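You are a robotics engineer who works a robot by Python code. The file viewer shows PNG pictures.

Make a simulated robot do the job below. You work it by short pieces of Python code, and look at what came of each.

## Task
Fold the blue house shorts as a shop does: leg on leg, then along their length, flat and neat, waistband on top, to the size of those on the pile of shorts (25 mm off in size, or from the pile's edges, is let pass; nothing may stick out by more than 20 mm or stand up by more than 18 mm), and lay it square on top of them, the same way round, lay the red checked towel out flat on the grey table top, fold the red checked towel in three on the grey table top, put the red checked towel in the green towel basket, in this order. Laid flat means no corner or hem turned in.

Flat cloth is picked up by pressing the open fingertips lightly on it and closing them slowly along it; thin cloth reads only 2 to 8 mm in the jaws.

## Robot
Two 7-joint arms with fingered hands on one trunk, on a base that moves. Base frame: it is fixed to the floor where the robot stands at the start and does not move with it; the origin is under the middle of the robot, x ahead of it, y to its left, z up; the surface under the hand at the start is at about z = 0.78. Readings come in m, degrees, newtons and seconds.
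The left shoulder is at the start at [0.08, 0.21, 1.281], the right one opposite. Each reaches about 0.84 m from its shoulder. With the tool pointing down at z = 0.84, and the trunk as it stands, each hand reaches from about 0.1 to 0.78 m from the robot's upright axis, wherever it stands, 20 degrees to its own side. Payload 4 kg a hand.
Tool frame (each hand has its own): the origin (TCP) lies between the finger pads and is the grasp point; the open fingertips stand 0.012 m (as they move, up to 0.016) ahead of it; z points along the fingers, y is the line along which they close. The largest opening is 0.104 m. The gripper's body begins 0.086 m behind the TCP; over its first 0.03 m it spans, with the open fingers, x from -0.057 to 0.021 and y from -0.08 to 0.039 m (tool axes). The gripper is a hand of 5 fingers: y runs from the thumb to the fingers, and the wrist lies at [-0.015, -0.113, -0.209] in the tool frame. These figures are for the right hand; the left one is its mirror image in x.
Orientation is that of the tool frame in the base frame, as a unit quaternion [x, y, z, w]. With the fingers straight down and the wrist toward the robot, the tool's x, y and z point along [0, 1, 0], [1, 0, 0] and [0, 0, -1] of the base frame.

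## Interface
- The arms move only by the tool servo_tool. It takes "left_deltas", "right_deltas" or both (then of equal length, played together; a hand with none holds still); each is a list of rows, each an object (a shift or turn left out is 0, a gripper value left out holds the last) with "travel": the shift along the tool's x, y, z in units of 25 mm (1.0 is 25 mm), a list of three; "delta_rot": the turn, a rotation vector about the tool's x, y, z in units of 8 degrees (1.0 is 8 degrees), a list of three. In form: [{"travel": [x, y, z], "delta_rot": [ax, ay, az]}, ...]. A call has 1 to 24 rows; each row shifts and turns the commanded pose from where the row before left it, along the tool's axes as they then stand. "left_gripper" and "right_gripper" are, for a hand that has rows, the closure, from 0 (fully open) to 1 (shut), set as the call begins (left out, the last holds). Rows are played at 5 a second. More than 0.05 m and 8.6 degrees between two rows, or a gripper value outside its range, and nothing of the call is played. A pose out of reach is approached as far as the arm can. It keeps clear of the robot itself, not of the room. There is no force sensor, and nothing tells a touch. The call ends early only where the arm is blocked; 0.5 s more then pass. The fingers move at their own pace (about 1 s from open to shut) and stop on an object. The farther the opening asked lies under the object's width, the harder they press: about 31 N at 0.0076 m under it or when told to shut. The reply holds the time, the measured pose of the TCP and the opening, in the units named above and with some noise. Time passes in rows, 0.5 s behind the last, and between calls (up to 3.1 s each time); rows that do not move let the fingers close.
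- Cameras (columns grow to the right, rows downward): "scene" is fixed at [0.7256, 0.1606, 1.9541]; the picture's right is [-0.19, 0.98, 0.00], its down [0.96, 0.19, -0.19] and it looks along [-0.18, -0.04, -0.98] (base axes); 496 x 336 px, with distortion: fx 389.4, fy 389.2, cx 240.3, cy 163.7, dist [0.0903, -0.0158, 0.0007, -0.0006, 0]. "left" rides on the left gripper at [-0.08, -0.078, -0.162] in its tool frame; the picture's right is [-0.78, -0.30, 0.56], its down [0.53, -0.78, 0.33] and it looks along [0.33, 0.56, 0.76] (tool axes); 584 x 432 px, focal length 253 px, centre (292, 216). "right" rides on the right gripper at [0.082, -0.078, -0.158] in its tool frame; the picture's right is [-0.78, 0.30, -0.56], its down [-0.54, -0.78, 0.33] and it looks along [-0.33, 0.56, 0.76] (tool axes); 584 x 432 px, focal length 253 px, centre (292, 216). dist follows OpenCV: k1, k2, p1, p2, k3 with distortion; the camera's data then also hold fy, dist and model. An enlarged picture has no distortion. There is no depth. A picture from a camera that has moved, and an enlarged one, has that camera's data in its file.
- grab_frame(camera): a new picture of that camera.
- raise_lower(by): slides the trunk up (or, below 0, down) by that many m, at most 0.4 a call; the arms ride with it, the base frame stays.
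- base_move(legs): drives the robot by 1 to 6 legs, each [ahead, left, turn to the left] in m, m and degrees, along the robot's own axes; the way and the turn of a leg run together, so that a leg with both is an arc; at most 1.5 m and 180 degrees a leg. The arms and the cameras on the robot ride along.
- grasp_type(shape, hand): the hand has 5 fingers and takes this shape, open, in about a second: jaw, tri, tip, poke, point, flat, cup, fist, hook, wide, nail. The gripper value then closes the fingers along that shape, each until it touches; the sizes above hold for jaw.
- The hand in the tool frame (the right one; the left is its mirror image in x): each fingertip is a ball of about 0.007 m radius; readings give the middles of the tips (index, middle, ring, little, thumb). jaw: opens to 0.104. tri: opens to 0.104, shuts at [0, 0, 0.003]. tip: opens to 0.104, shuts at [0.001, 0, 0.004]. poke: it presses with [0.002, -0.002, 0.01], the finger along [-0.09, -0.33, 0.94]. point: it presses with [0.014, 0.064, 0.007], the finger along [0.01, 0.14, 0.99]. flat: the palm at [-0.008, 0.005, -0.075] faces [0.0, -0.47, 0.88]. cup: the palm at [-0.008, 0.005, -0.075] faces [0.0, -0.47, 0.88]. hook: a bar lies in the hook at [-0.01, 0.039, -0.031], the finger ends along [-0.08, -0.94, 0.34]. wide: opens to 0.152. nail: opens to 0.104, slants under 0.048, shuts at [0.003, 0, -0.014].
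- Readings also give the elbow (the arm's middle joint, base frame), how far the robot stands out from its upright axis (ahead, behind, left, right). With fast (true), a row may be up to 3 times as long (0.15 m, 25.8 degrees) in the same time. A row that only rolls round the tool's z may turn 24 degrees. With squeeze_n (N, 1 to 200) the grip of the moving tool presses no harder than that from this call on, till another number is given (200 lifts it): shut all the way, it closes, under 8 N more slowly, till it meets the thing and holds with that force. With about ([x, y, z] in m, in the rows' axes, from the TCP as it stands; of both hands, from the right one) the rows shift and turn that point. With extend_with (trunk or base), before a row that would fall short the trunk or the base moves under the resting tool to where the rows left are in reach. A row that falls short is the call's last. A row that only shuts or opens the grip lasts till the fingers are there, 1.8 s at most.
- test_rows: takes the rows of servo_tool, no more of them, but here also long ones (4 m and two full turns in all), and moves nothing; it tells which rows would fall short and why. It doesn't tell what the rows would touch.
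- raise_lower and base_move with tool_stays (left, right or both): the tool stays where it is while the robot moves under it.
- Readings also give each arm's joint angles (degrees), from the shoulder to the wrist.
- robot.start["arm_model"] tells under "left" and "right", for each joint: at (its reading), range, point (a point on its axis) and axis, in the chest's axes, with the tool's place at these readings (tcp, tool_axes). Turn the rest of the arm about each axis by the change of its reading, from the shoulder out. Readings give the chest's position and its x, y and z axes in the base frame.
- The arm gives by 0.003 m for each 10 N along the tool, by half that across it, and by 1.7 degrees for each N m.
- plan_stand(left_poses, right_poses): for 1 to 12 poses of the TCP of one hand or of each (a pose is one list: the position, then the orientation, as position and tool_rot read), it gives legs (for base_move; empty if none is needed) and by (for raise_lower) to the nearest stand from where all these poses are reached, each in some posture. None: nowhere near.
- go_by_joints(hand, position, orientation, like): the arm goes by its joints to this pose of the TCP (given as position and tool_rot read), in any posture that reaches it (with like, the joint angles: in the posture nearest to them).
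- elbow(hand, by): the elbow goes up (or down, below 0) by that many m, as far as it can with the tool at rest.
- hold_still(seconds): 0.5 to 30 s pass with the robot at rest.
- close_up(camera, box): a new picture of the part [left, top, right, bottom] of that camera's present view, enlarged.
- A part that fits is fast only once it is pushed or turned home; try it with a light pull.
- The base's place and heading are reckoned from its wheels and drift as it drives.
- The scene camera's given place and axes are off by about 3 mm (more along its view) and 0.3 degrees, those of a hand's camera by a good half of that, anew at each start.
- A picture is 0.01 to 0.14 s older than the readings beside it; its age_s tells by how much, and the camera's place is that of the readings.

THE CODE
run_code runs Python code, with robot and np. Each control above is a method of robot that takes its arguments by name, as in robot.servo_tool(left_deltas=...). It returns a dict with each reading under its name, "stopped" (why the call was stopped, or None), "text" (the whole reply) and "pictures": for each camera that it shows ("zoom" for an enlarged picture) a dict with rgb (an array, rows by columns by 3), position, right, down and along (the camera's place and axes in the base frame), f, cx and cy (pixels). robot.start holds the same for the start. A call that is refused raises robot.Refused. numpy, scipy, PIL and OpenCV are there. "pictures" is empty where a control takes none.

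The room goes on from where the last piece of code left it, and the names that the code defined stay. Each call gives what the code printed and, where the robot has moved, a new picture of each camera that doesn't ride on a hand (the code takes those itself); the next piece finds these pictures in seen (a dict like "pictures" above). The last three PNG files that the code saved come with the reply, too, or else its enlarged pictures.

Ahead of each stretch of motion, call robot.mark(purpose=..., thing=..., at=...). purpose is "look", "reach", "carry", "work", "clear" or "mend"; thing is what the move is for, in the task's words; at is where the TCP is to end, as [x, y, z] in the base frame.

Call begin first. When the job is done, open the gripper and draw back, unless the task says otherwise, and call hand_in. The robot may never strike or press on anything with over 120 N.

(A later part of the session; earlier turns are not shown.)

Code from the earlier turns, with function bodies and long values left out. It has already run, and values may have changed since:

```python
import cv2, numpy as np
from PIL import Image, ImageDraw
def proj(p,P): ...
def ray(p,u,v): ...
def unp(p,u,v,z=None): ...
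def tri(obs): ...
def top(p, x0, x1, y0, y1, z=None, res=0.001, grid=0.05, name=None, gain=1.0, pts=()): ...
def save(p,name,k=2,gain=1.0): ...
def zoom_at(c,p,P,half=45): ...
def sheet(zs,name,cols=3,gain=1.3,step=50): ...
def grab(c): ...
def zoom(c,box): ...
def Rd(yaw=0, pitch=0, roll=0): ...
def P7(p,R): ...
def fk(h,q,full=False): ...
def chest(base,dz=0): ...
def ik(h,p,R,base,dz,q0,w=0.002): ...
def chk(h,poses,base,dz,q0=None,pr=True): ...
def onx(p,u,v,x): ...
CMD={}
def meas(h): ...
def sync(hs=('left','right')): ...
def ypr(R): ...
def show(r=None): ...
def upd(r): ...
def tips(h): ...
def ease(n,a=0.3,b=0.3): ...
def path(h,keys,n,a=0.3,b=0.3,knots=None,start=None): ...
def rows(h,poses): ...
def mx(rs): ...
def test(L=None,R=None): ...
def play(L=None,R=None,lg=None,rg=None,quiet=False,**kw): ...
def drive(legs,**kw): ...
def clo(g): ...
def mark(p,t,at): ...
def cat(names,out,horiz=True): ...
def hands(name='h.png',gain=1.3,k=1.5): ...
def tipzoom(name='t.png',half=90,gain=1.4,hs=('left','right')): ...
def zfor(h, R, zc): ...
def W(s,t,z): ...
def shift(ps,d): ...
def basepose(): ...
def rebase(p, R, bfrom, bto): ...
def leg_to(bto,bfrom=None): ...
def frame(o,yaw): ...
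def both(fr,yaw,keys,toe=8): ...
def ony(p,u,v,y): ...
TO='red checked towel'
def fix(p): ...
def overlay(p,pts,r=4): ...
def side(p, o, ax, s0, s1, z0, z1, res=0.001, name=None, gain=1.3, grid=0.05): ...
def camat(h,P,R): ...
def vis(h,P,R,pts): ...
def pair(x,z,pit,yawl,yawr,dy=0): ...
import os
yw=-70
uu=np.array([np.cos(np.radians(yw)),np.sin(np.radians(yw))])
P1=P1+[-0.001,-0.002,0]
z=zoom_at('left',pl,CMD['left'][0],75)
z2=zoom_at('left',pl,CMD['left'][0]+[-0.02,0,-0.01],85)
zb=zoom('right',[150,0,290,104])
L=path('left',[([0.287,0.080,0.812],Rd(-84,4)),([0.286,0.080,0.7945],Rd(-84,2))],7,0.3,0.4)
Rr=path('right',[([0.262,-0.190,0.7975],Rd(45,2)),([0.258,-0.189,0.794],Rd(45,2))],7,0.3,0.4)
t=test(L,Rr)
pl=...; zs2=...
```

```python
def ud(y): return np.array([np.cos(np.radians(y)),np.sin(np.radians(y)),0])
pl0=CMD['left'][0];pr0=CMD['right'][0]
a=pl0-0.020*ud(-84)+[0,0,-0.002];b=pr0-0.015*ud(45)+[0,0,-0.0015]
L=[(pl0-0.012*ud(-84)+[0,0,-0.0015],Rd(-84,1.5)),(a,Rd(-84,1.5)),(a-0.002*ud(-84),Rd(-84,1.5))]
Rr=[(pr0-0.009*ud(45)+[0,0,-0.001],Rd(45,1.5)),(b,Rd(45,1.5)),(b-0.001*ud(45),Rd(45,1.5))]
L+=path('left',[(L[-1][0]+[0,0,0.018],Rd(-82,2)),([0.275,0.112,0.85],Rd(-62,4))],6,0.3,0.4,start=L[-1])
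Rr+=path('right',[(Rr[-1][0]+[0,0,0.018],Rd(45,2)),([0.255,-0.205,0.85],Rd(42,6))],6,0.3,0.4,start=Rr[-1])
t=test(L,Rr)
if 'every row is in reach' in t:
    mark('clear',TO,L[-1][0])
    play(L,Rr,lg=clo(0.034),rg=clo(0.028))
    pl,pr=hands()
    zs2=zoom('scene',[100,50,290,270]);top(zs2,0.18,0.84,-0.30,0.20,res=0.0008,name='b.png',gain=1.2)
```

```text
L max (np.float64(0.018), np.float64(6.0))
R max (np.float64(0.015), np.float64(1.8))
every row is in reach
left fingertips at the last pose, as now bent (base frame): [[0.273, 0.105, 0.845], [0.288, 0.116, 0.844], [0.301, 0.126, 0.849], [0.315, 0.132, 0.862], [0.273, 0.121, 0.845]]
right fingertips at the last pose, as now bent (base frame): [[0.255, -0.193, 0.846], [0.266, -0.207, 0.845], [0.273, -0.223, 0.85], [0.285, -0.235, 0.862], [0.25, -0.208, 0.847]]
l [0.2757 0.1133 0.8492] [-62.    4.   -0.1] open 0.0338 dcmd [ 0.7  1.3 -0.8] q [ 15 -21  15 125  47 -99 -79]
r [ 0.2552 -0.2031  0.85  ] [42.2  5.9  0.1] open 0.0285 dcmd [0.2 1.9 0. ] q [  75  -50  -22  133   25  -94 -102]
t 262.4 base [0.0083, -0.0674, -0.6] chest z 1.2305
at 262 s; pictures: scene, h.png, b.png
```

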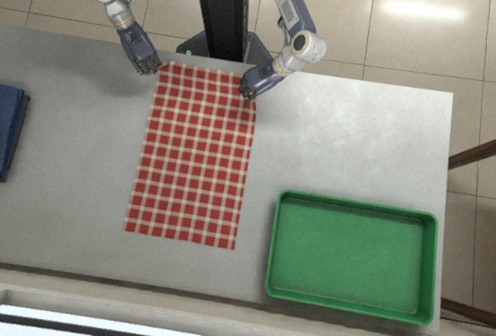

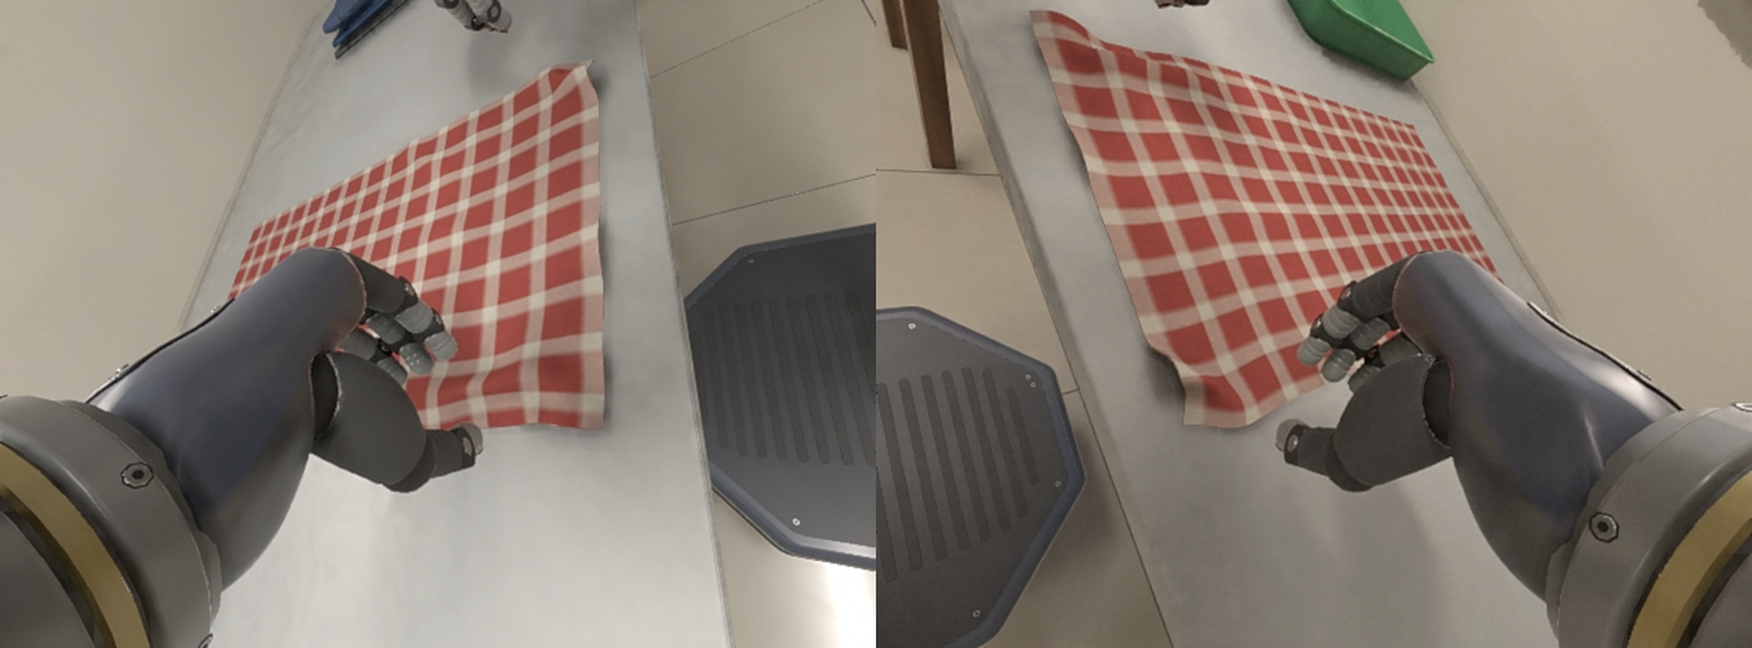

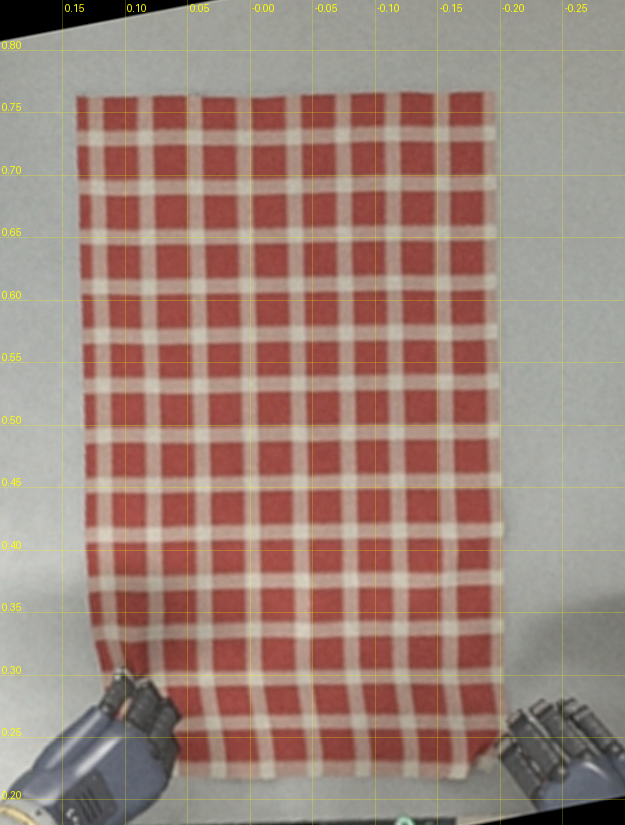

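```python
zl=zoom('left',[190,20,440,205]);zl2=zoom('left',[230,170,430,318]);zr=zoom('right',[90,0,330,178]);zr2=zoom('right',[140,170,330,311])
sheet([zl,zl2,zr,zr2],'a.png',cols=2,gain=1.3)
I=Image.new('RGB',(1400,500))
top(pl,0.19,0.44,-0.22,0.13,res=0.0005,name='t1.png',gain=1.3,grid=0.02);top(pr,0.19,0.44,-0.22,0.13,res=0.0005,name='t2.png',gain=1.3,grid=0.02)
I.paste(Image.open('t1.png'),(0,0));I.paste(Image.open('t2.png'),(700,0));os.remove('t1.png');os.remove('t2.png');I.save('b.png')
```

```text
at 262 s; pictures: a.png, b.png
```

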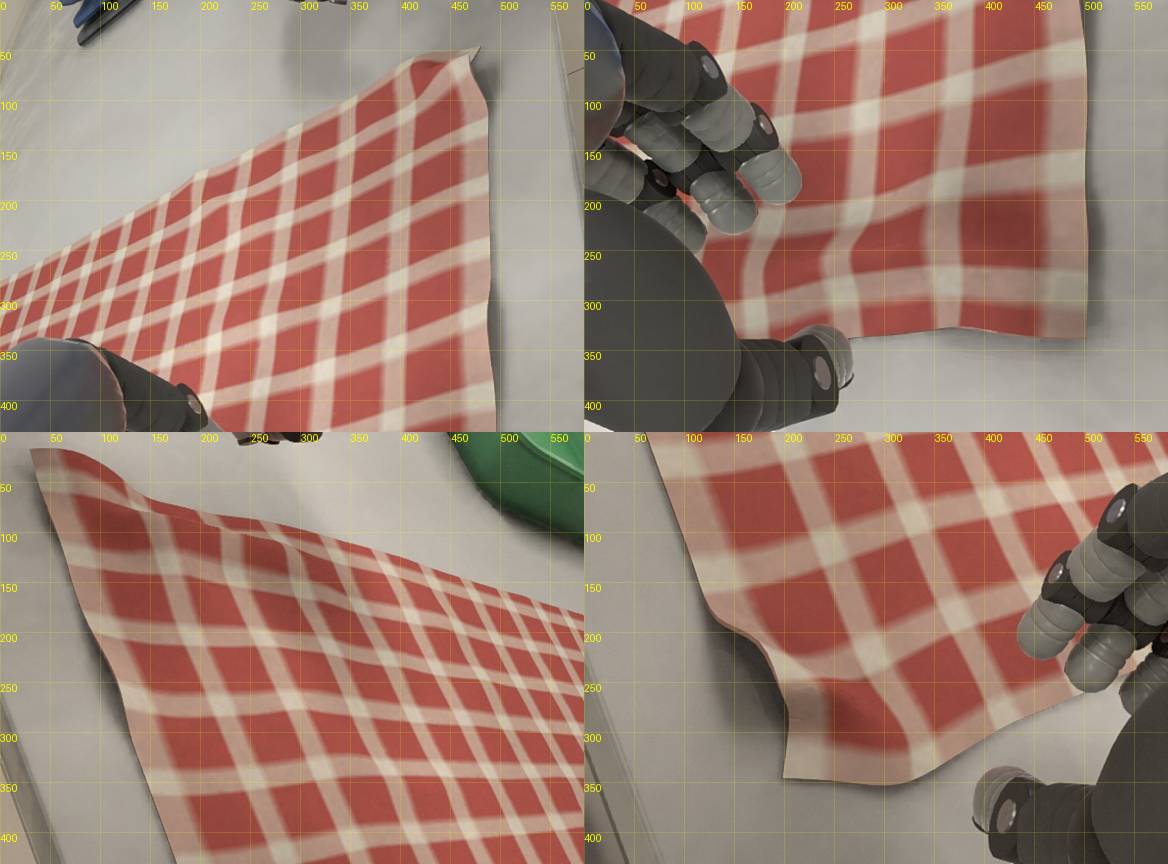

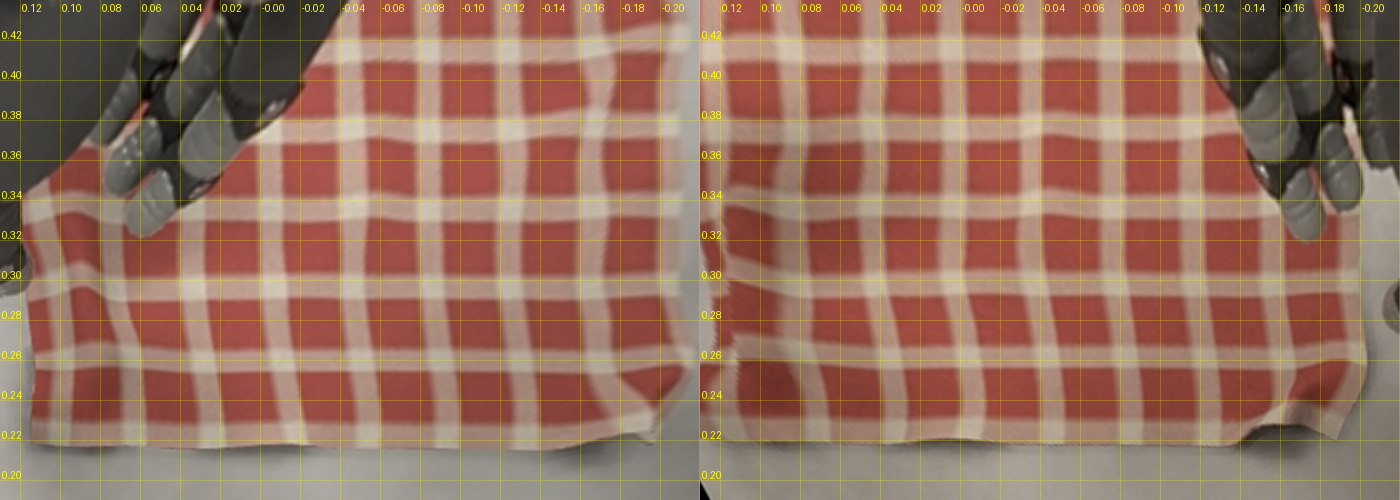

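```python
Rl=Rd(-66,2);Rq=Rd(45,2)
a=np.array([0.268,0.100,0.7915]);b=np.array([0.234,-0.182,0.7915])
a2=a+[-0.004,0.014,0];b2=b+[-0.008,-0.008,0]
L=path('left',[(a+[0,0,0.02],Rl),(a,Rl)],6,0.3,0.4);Rr=path('right',[(b+[0,0,0.025],Rq),(b,Rq)],6,0.3,0.4)
L+=path('left',[(a2,Rl)],3,0.2,0.2,start=L[-1]);Rr+=path('right',[(b2,Rq)],3,0.2,0.2,start=Rr[-1])
L+=[L[-1]];Rr+=[Rr[-1]]
L+=path('left',[(a2+[0,0,0.018],Rl),([0.24,0.112,0.835],Rd(-42,2))],6,0.3,0.4,start=L[-1]);Rr+=path('right',[(b2+[0,0,0.018],Rq),([0.232,-0.185,0.835],Rd(42,2))],6,0.3,0.4,start=Rr[-1])
t=test(L,Rr)
```

```text
L max (np.float64(0.015), np.float64(7.0))
R max (np.float64(0.017), np.float64(2.0))
every row is in reach
left fingertips at the last pose, as now bent (base frame): [[0.255, 0.092, 0.831], [0.266, 0.105, 0.831], [0.277, 0.117, 0.834], [0.29, 0.127, 0.847], [0.222, 0.13, 0.83]]
right fingertips at the last pose, as now bent (base frame): [[0.245, -0.164, 0.832], [0.255, -0.177, 0.832], [0.267, -0.19, 0.835], [0.278, -0.2, 0.848], [0.216, -0.198, 0.832]]
at 262 s; pictures: scene
```

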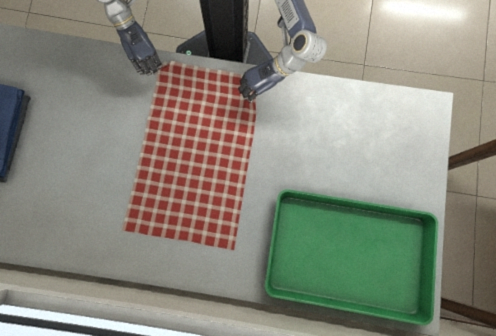

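```python
mark('work',TO,a2)
play(L,Rr,lg=clo(0.006),rg=clo(0.006))
pl,pr=hands()
def two(x0,x1,y0,y1,res,name='b.png',z=None,grid=0.02,pts=True):
    top(pl,x0,x1,y0,y1,z=z,res=res,name='t1.png',gain=1.3,grid=grid,pts=tips('left') if pts else ());top(pr,x0,x1,y0,y1,z=z,res=res,name='t2.png',gain=1.3,grid=grid,pts=tips('right') if pts else ())
    A_=Image.open('t1.png');B_=Image.open('t2.png');I=Image.new('RGB',(A_.width*2,A_.height));I.paste(A_,(0,0));I.paste(B_,(A_.width,0));os.remove('t1.png');os.remove('t2.png');I.save(name)
two(0.17,0.44,-0.23,0.15,0.0005)
zs2=zoom('scene',[100,50,290,270]);top(zs2,0.18,0.84,-0.30,0.20,res=0.0008,name='c.png',gain=1.2)
```

```text
l [0.2406 0.1135 0.834 ] [-41.9   2.1  -0.1] open 0.0053 dcmd [ 0.6  1.5 -1. ] q [ 15 -42  13 131  45 -75 -71]
r [ 0.2323 -0.183   0.8358] [42.   2.4 -0.2] open 0.0073 dcmd [0.3 2.  0.8] q [  73  -60  -20  133   21  -86 -107]
t 266.0 base [0.0083, -0.0674, -0.6] chest z 1.2294
at 266 s; pictures: scene, h.png, b.png, c.png
```

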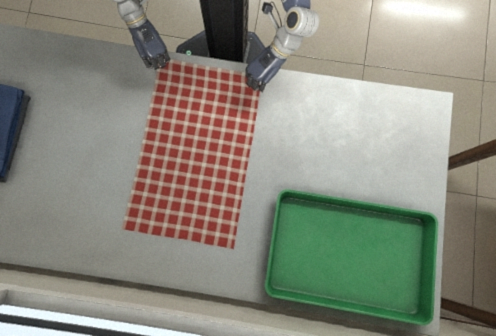

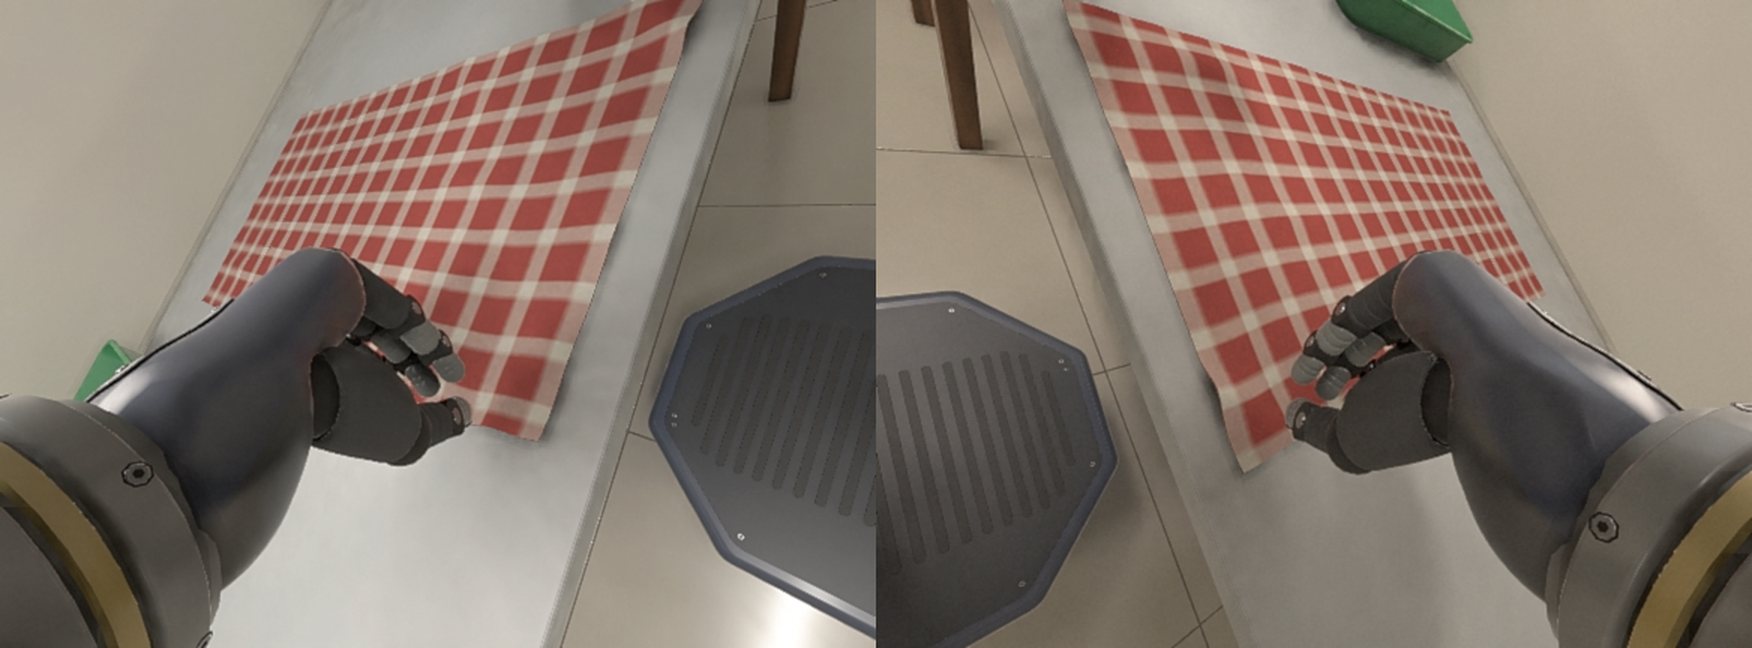

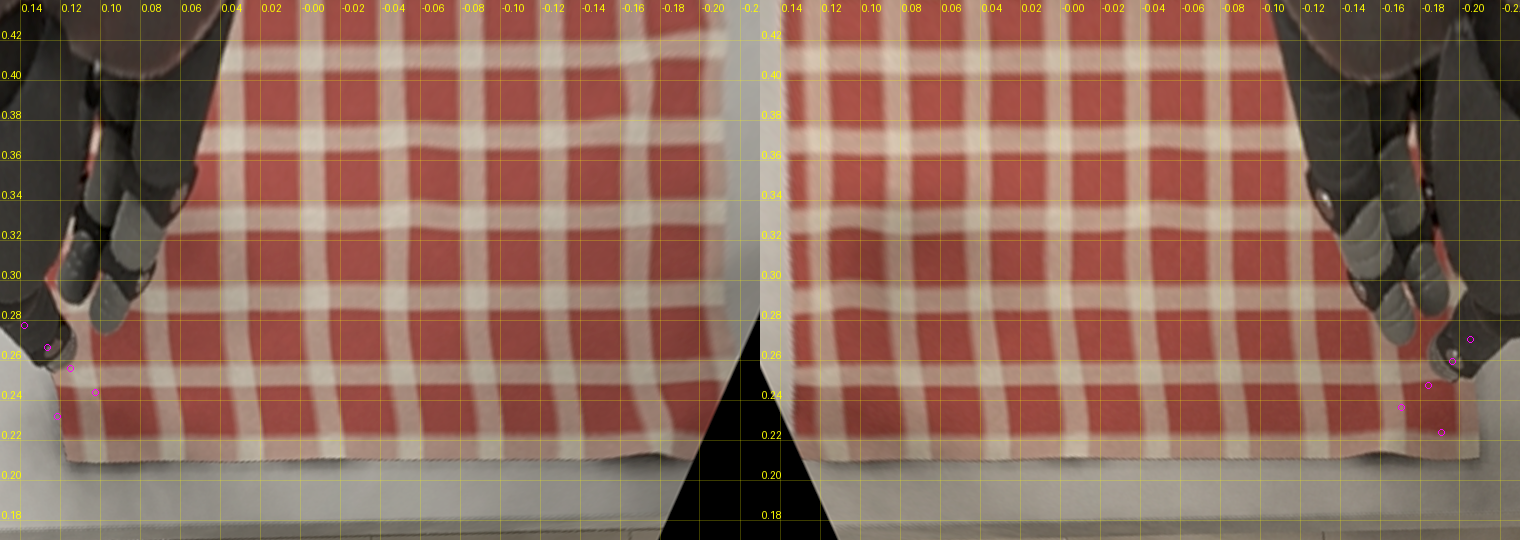

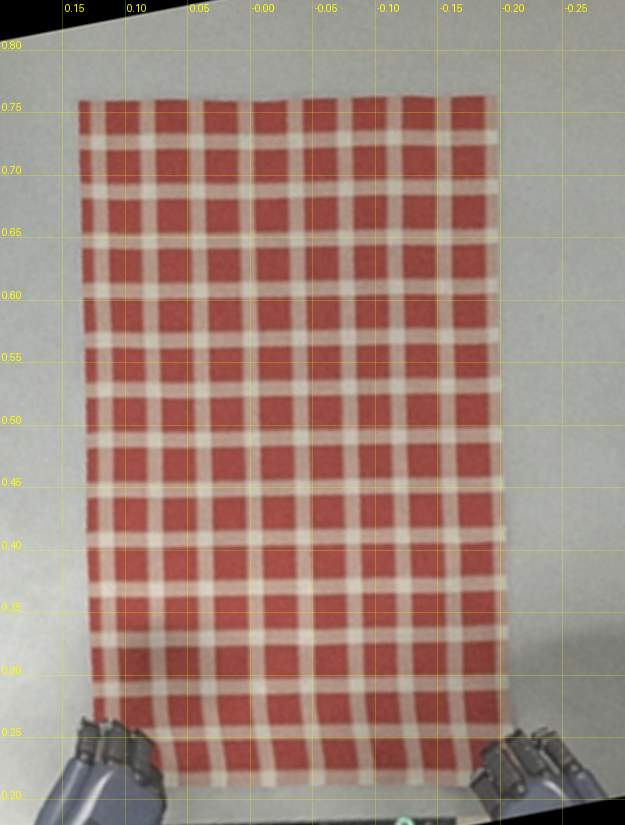

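```python
r=upd(robot.hold_still(seconds=1.0))
yw=40;g=0.030
Rl=Rd(-yw,2);Rq=Rd(yw,2)
tl_=np.array([0.2125,0.1155,0.7908]);tr_=np.array([0.2135,-0.2075,0.7908])
a=tl_+(g/2+0.008)*ud(-yw)+[-0.0006,-0.0015,0];b=tr_+(g/2+0.008)*ud(yw)+[0,-0.002,0]
L=path('left',[(a+[0,0,0.02],Rl),(a,Rl)],6,0.3,0.4);Rr=path('right',[(b+[0,0,0.02],Rq),(b,Rq)],6,0.3,0.4)
t=test(L,Rr)
if 'every row is in reach' in t:
    mark('reach',TO,a)
    play(L,Rr,lg=clo(g),rg=clo(g))
    pl,pr=hands()
    print(np.round(tips('left'),4),np.round(tips('right'),4))
    sheet([zoom_at('left',pl,a,60),zoom_at('right',pr,b,60)],'a.png',cols=2,gain=1.4)
```

```text
L max (np.float64(0.012), np.float64(0.9))
R max (np.float64(0.011), np.float64(0.9))
every row is in reach
left fingertips at the last pose, as now bent (base frame): [[0.234, 0.089, 0.786], [0.245, 0.102, 0.786], [0.256, 0.114, 0.789], [0.268, 0.125, 0.802], [0.222, 0.108, 0.785]]
right fingertips at the last pose, as now bent (base frame): [[0.235, -0.182, 0.788], [0.246, -0.195, 0.788], [0.258, -0.207, 0.792], [0.268, -0.217, 0.804], [0.223, -0.2, 0.788]]
l [0.2301 0.1006 0.7934] [-40.1   2.1  -0.1] open 0.0302 dcmd [0.6 1.4 2.6] q [ 14 -46   8 125  44 -63 -74]
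r [ 0.2309 -0.1936  0.7931] [39.9  2.2 -0.2] open 0.0312 dcmd [-0.2  1.1  2.3] q [  74  -56  -16  125   25  -82 -111]
t 268.5 base [0.0082, -0.0674, -0.6] chest z 1.2306
[[0.243  0.0815 0.79  ]
 [0.2537 0.0941 0.7908]
 [0.2649 0.1068 0.7932]
 [0.2754 0.1168 0.8073]
 [0.2122 0.1154 0.7898]] [[ 0.2441 -0.1752  0.7904]
 [ 0.255  -0.1877  0.7897]
 [ 0.2658 -0.2003  0.7943]
 [ 0.277  -0.2108  0.8068]
 [ 0.2146 -0.2075  0.7891]]
at 269 s; pictures: scene, h.png, a.png
```

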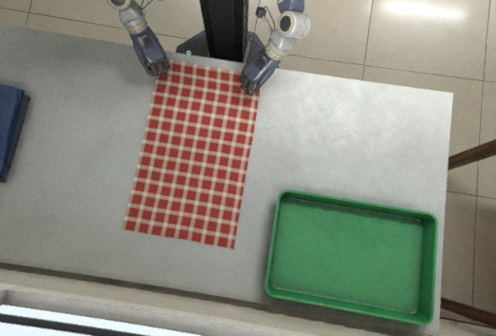

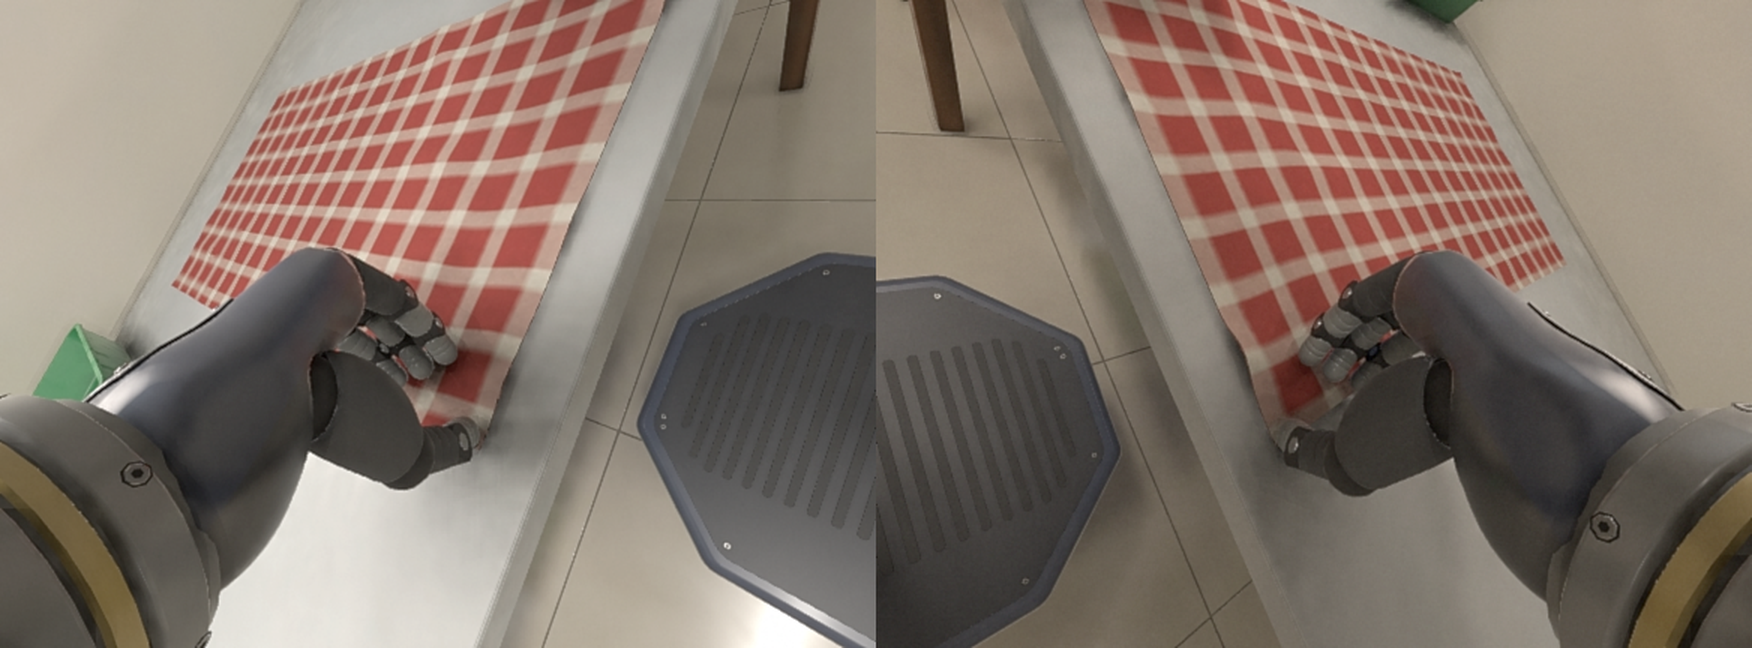

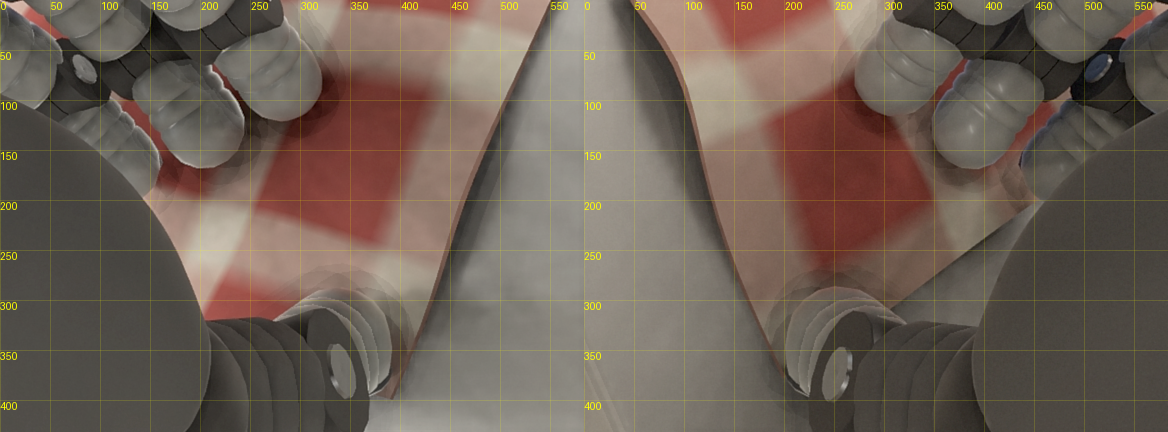

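```python
a2=a+0.009*ud(-yw);b2=b+0.009*ud(yw)
L=path('left',[(a2,Rl)],3,0.1,0.1);Rr=path('right',[(b2,Rq)],3,0.1,0.1);L+=[L[-1]]*3;Rr+=[Rr[-1]]*3
play(L,Rr,lg=1.0,rg=1.0,squeeze_n=7)
pl,pr=hands()
sheet([zoom_at('left',pl,a2,60),zoom_at('right',pr,b2,60)],'a.png',cols=2,gain=1.4)
print(np.round(tips('left'),4),np.round(tips('right'),4))
```

```text
l [0.2367 0.0949 0.7935] [-40.1   2.2   0. ] open 0.0 dcmd [0.3 1.5 2.7] q [ 14 -46   6 125  42 -62 -72]
r [ 0.2374 -0.1869  0.7937] [39.9  2.3 -0.1] open 0.0 dcmd [-0.6  2.   2.9] q [  74  -57  -18  125   23  -80 -110]
t 270.2 base [0.0083, -0.0674, -0.6] chest z 1.2303
[[0.233  0.0895 0.7895]
 [0.2444 0.102  0.789 ]
 [0.2543 0.1163 0.7934]
 [0.2651 0.127  0.8053]
 [0.2298 0.1001 0.7896]] [[ 0.2385 -0.1783  0.7886]
 [ 0.244  -0.1945  0.789 ]
 [ 0.2574 -0.2069  0.7936]
 [ 0.266  -0.2189  0.8051]
 [ 0.2297 -0.1945  0.7896]]
at 270 s; pictures: scene, h.png, a.png
```

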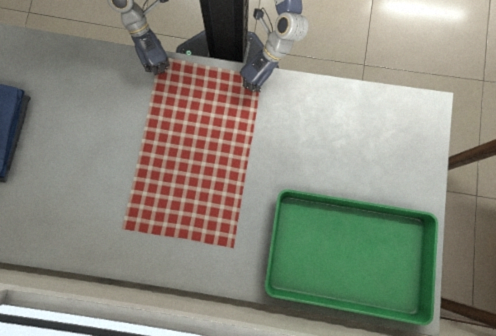

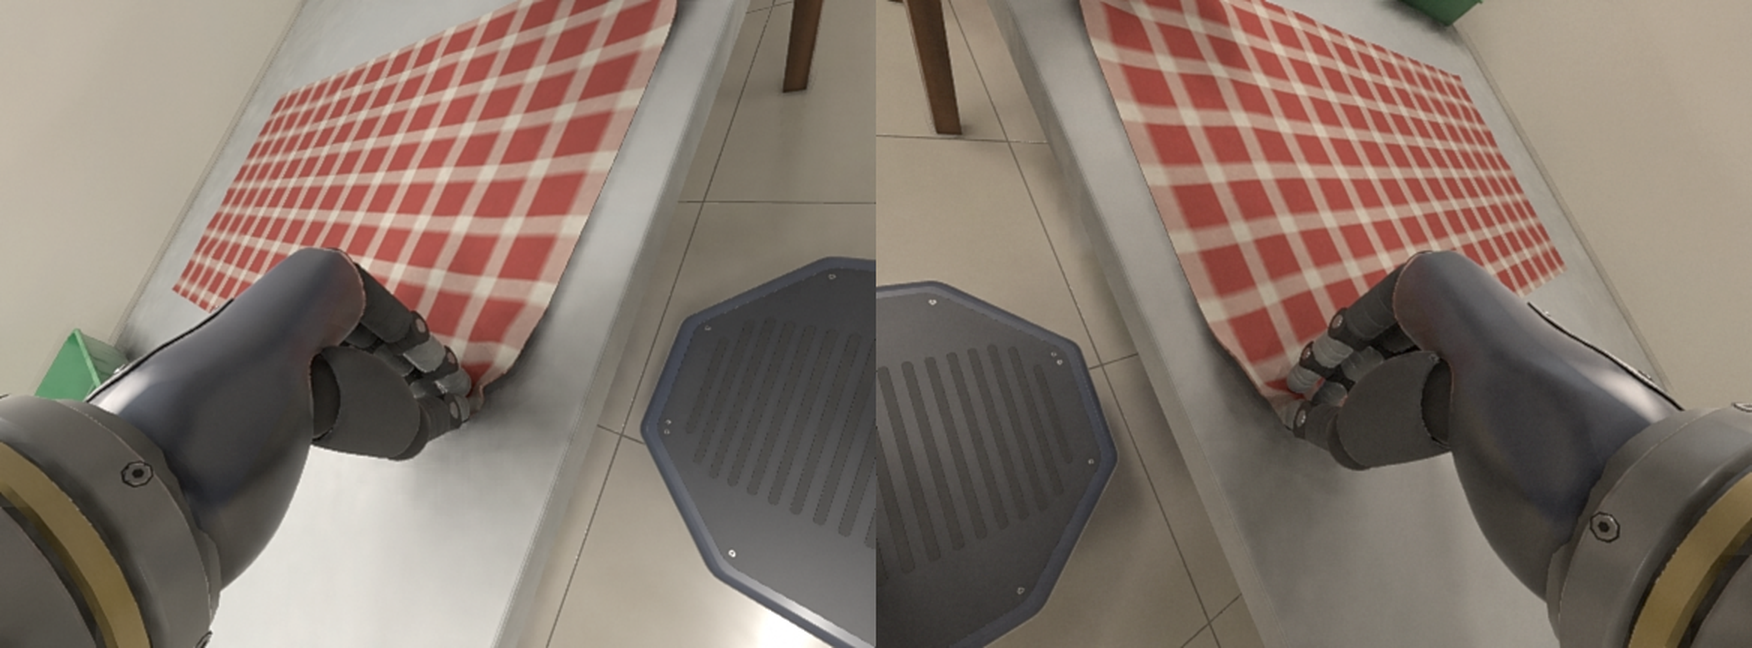

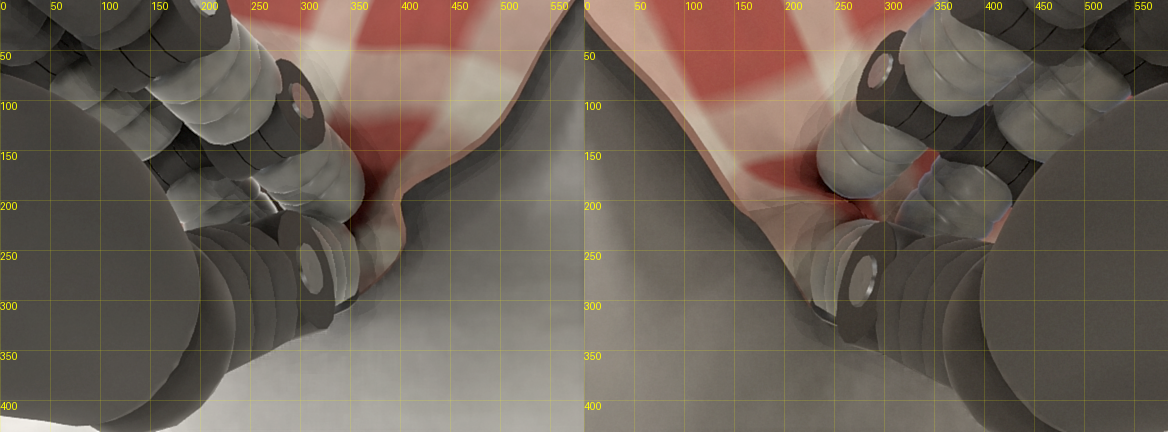

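```python
L=path('left',[([0.258,0.093,0.825],Rd(-37,3))],4,0.3,0.3);Rr=path('right',[([0.259,-0.184,0.825],Rd(37,3))],4,0.3,0.3)
mark('work',TO,[0.54,0.104,0.80])
play(L,Rr,squeeze_n=8)
pl,pr=hands()
sheet([zoom_at('left',pl,L[-1][0],70),zoom_at('right',pr,Rr[-1][0],70)],'a.png',cols=2,gain=1.4)
```

```text
l [0.2587 0.094  0.824 ] [-37.2   3.2   0.1] open 0.0 dcmd [ 0.7  1.  -1. ] q [ 16 -43   5 130  39 -66 -64]
r [ 0.2591 -0.1818  0.8258] [36.9  3.  -0.1] open 0.0 dcmd [0.1 2.2 0.8] q [  75  -59  -25  130   19  -80 -102]
t 271.5 base [0.0083, -0.0675, -0.6] chest z 1.2293
at 272 s; pictures: scene, h.png, a.png
```

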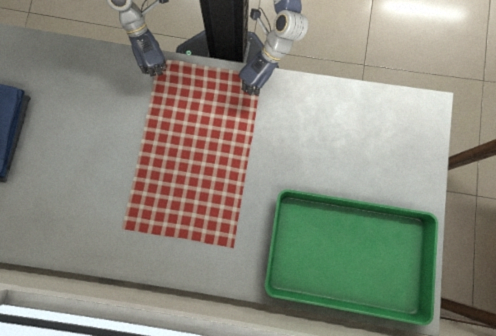

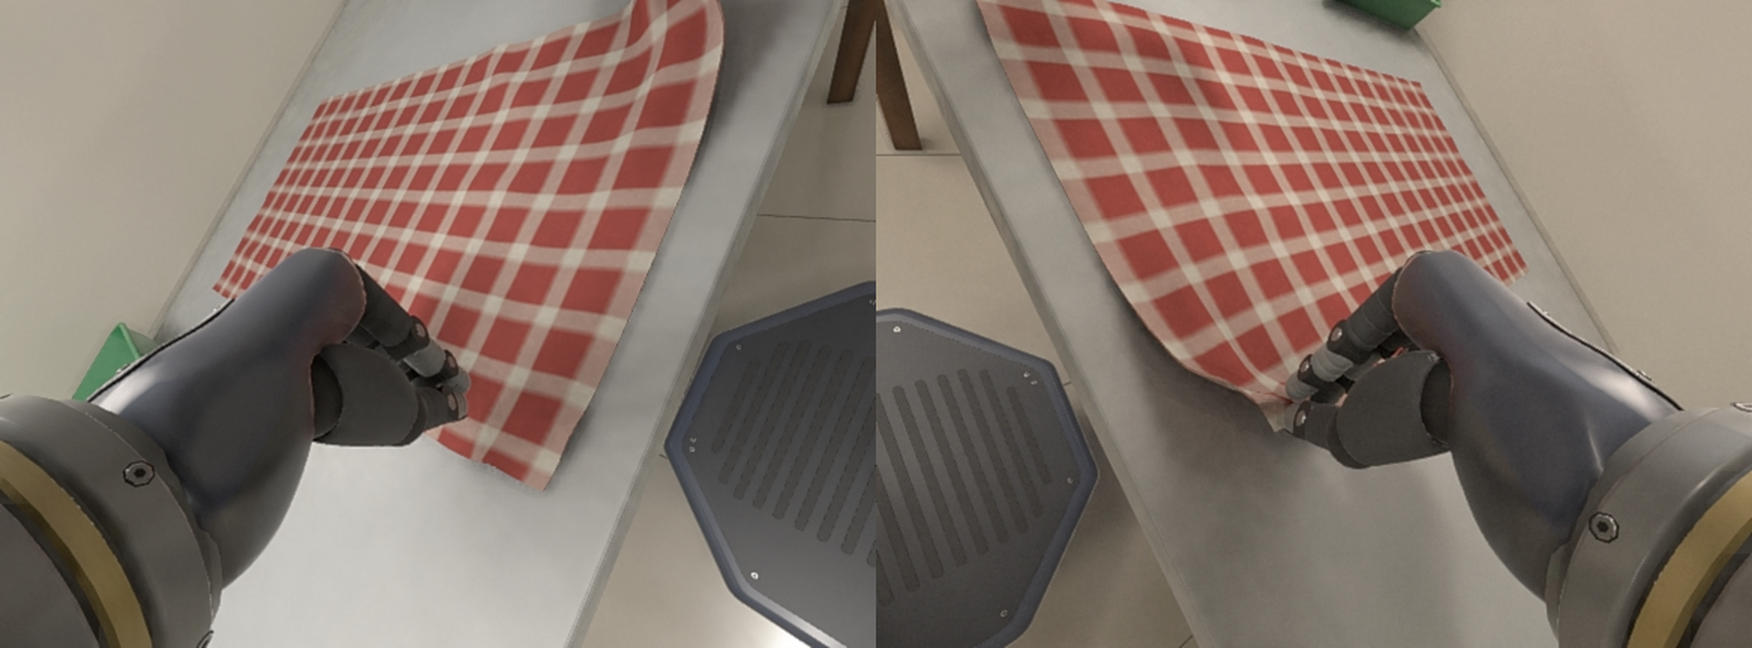

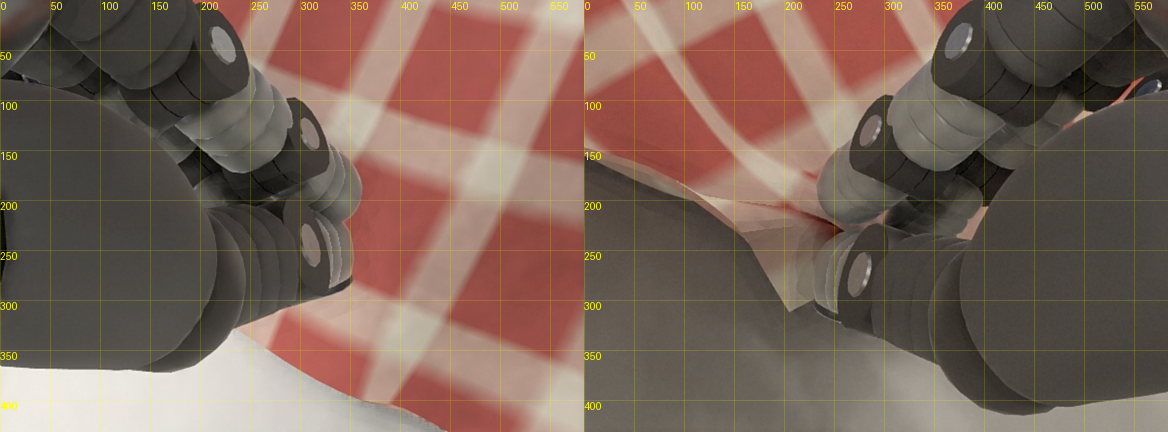

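```python
tip=unp(pl,543/1.5,490/1.5,0.783);print(np.round(tip,4))
g=0.040;Rl=Rd(-42,2)
tl_=np.r_[tip[:2],0.7903]+0.003*ud(-42)
a=tl_+(g/2+0.008)*ud(-42)+[-0.0006,-0.0013,0]
L=path('left',[(a+[0.004,0,0.022],Rl),(a+[0,0,0.012],Rl),(a,Rl)],6,0.3,0.4)
mark('mend',TO,a)
play(L,None,lg=clo(g))
a2=a+0.008*ud(-42)
L=path('left',[(a2,Rl)],4,0.1,0.1);L+=[L[-1]]*3
play(L,None,lg=1.0,squeeze_n=7)
pl=grab('left')
sheet([zoom_at('left',pl,a2,60)],'a.png',cols=1,gain=1.4)
print(np.round(tips('left'),4))
```

```text
[0.2097 0.1127 0.783 ]
l [0.2324 0.0915 0.7933] [-41.9   1.8   0.1] open 0.0403 dcmd [0.3 0.8 3. ] q [ 13 -46   7 125  42 -63 -72]
r [ 0.2586 -0.1826  0.8255] [36.9  3.1 -0.1] open 0.0 dcmd [-0.4  1.4  0.5] q [  75  -59  -25  130   19  -80 -102]
t 274.0 base [0.0082, -0.0674, -0.6] chest z 1.2295
l [0.239  0.0861 0.7932] [-42.1   2.    0.1] open 0.0 dcmd [0.9 0.8 2.9] q [ 14 -45   5 124  41 -63 -72]
r [ 0.2587 -0.1827  0.8257] [36.9  3.1 -0.1] open 0.0 dcmd [-0.3  1.3  0.7] q [  75  -59  -25  130   19  -80 -103]
t 275.9 base [0.0083, -0.0675, -0.6] chest z 1.2304
[[0.2353 0.0804 0.7903]
 [0.2465 0.0946 0.7886]
 [0.2605 0.1028 0.7933]
 [0.2702 0.1167 0.8056]
 [0.2306 0.0932 0.7896]]
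at 276 s; pictures: scene, a.png
```

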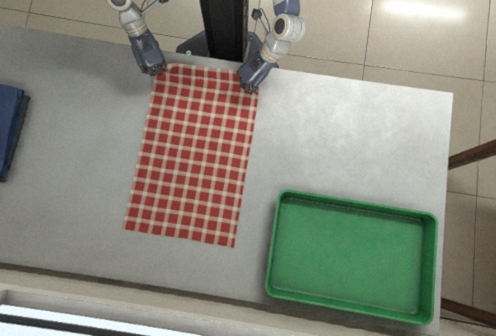

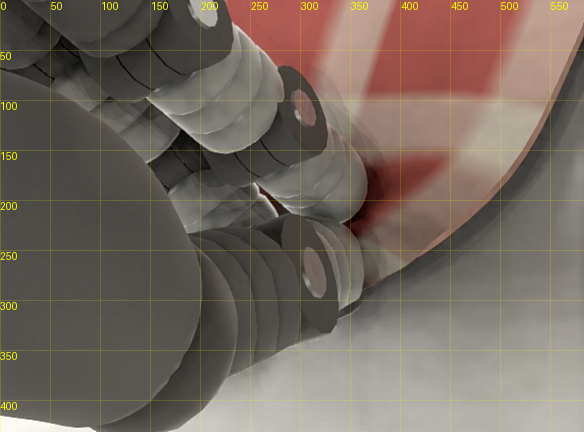

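```python
L=path('left',[([0.258,0.087,0.825],Rd(-37,3))],4,0.3,0.3)
mark('work',TO,[0.54,0.104,0.80])
play(L,None,squeeze_n=8)
pl,pr=hands()
sheet([zoom_at('left',pl,L[-1][0],70)],'a.png',cols=1,gain=1.4)
```

```text
l [0.2587 0.0889 0.8246] [-37.3   3.2  -0. ] open 0.0 dcmd [ 0.7  1.9 -0.4] q [ 16 -43   3 130  38 -65 -64]
r [ 0.2591 -0.1824  0.8257] [36.9  3.  -0.2] open 0.0 dcmd [0.1 1.6 0.7] q [  75  -59  -25  130   19  -80 -103]
t 277.4 base [0.0083, -0.0674, -0.6] chest z 1.2304
at 278 s; pictures: scene, h.png, a.png
```

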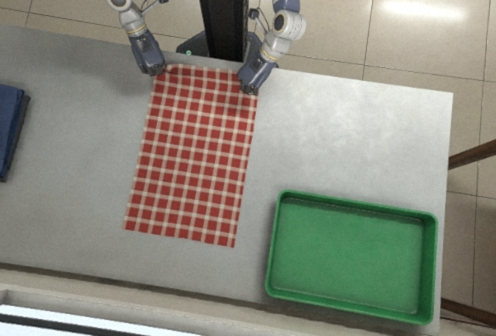

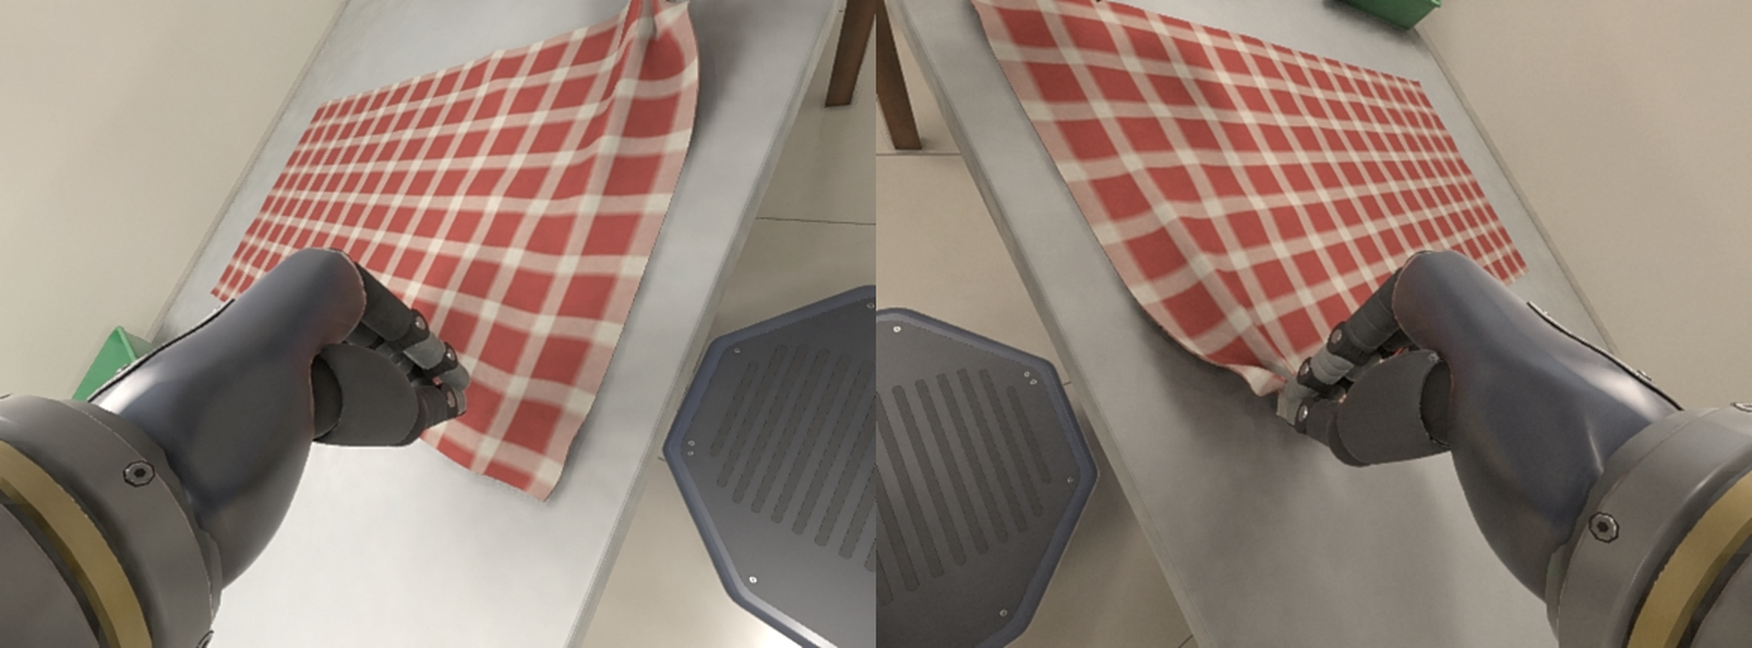

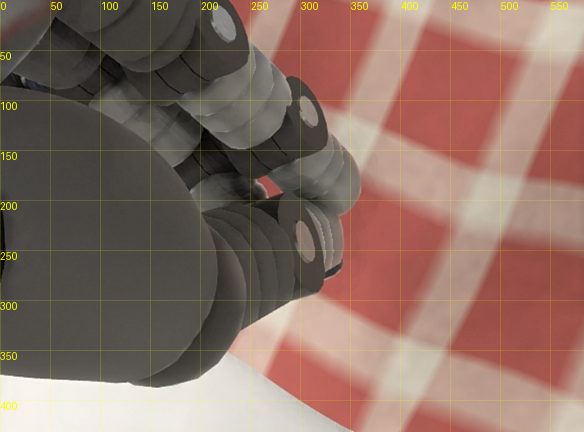

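```python
two(0.17,0.40,-0.23,0.15,0.0005)
tip=unp(pl,545/1.5,502/1.5,0.783);print(np.round(tip,4))
print(np.round([unp(pl,u_/1.5,v_/1.5,0.784) for u_,v_ in [(562,475),(572,440),(590,412),(615,350)]],4))
g=0.042;ywl=-18;Rl=Rd(ywl,0.5)
a=np.array([0.218,0.098,0.790])+(g/2+0.008)*ud(ywl)
t=test(path('left',[(a+[0,0,0.015],Rl),(a,Rl)],6,0.3,0.4),None)
```

```text
[0.2065 0.1121 0.783 ]
[[0.2042 0.0966 0.784 ]
 [0.2069 0.0794 0.784 ]
 [0.2047 0.0631 0.784 ]
 [0.2063 0.0292 0.784 ]]
L max (np.float64(0.011), np.float64(5.6))
every row is in reach
left fingertips at the last pose, as now bent (base frame): [[0.249, 0.082, 0.785], [0.253, 0.099, 0.785], [0.259, 0.114, 0.789], [0.265, 0.129, 0.801], [0.244, 0.092, 0.786]]
at 280 s; pictures: scene, b.png
```

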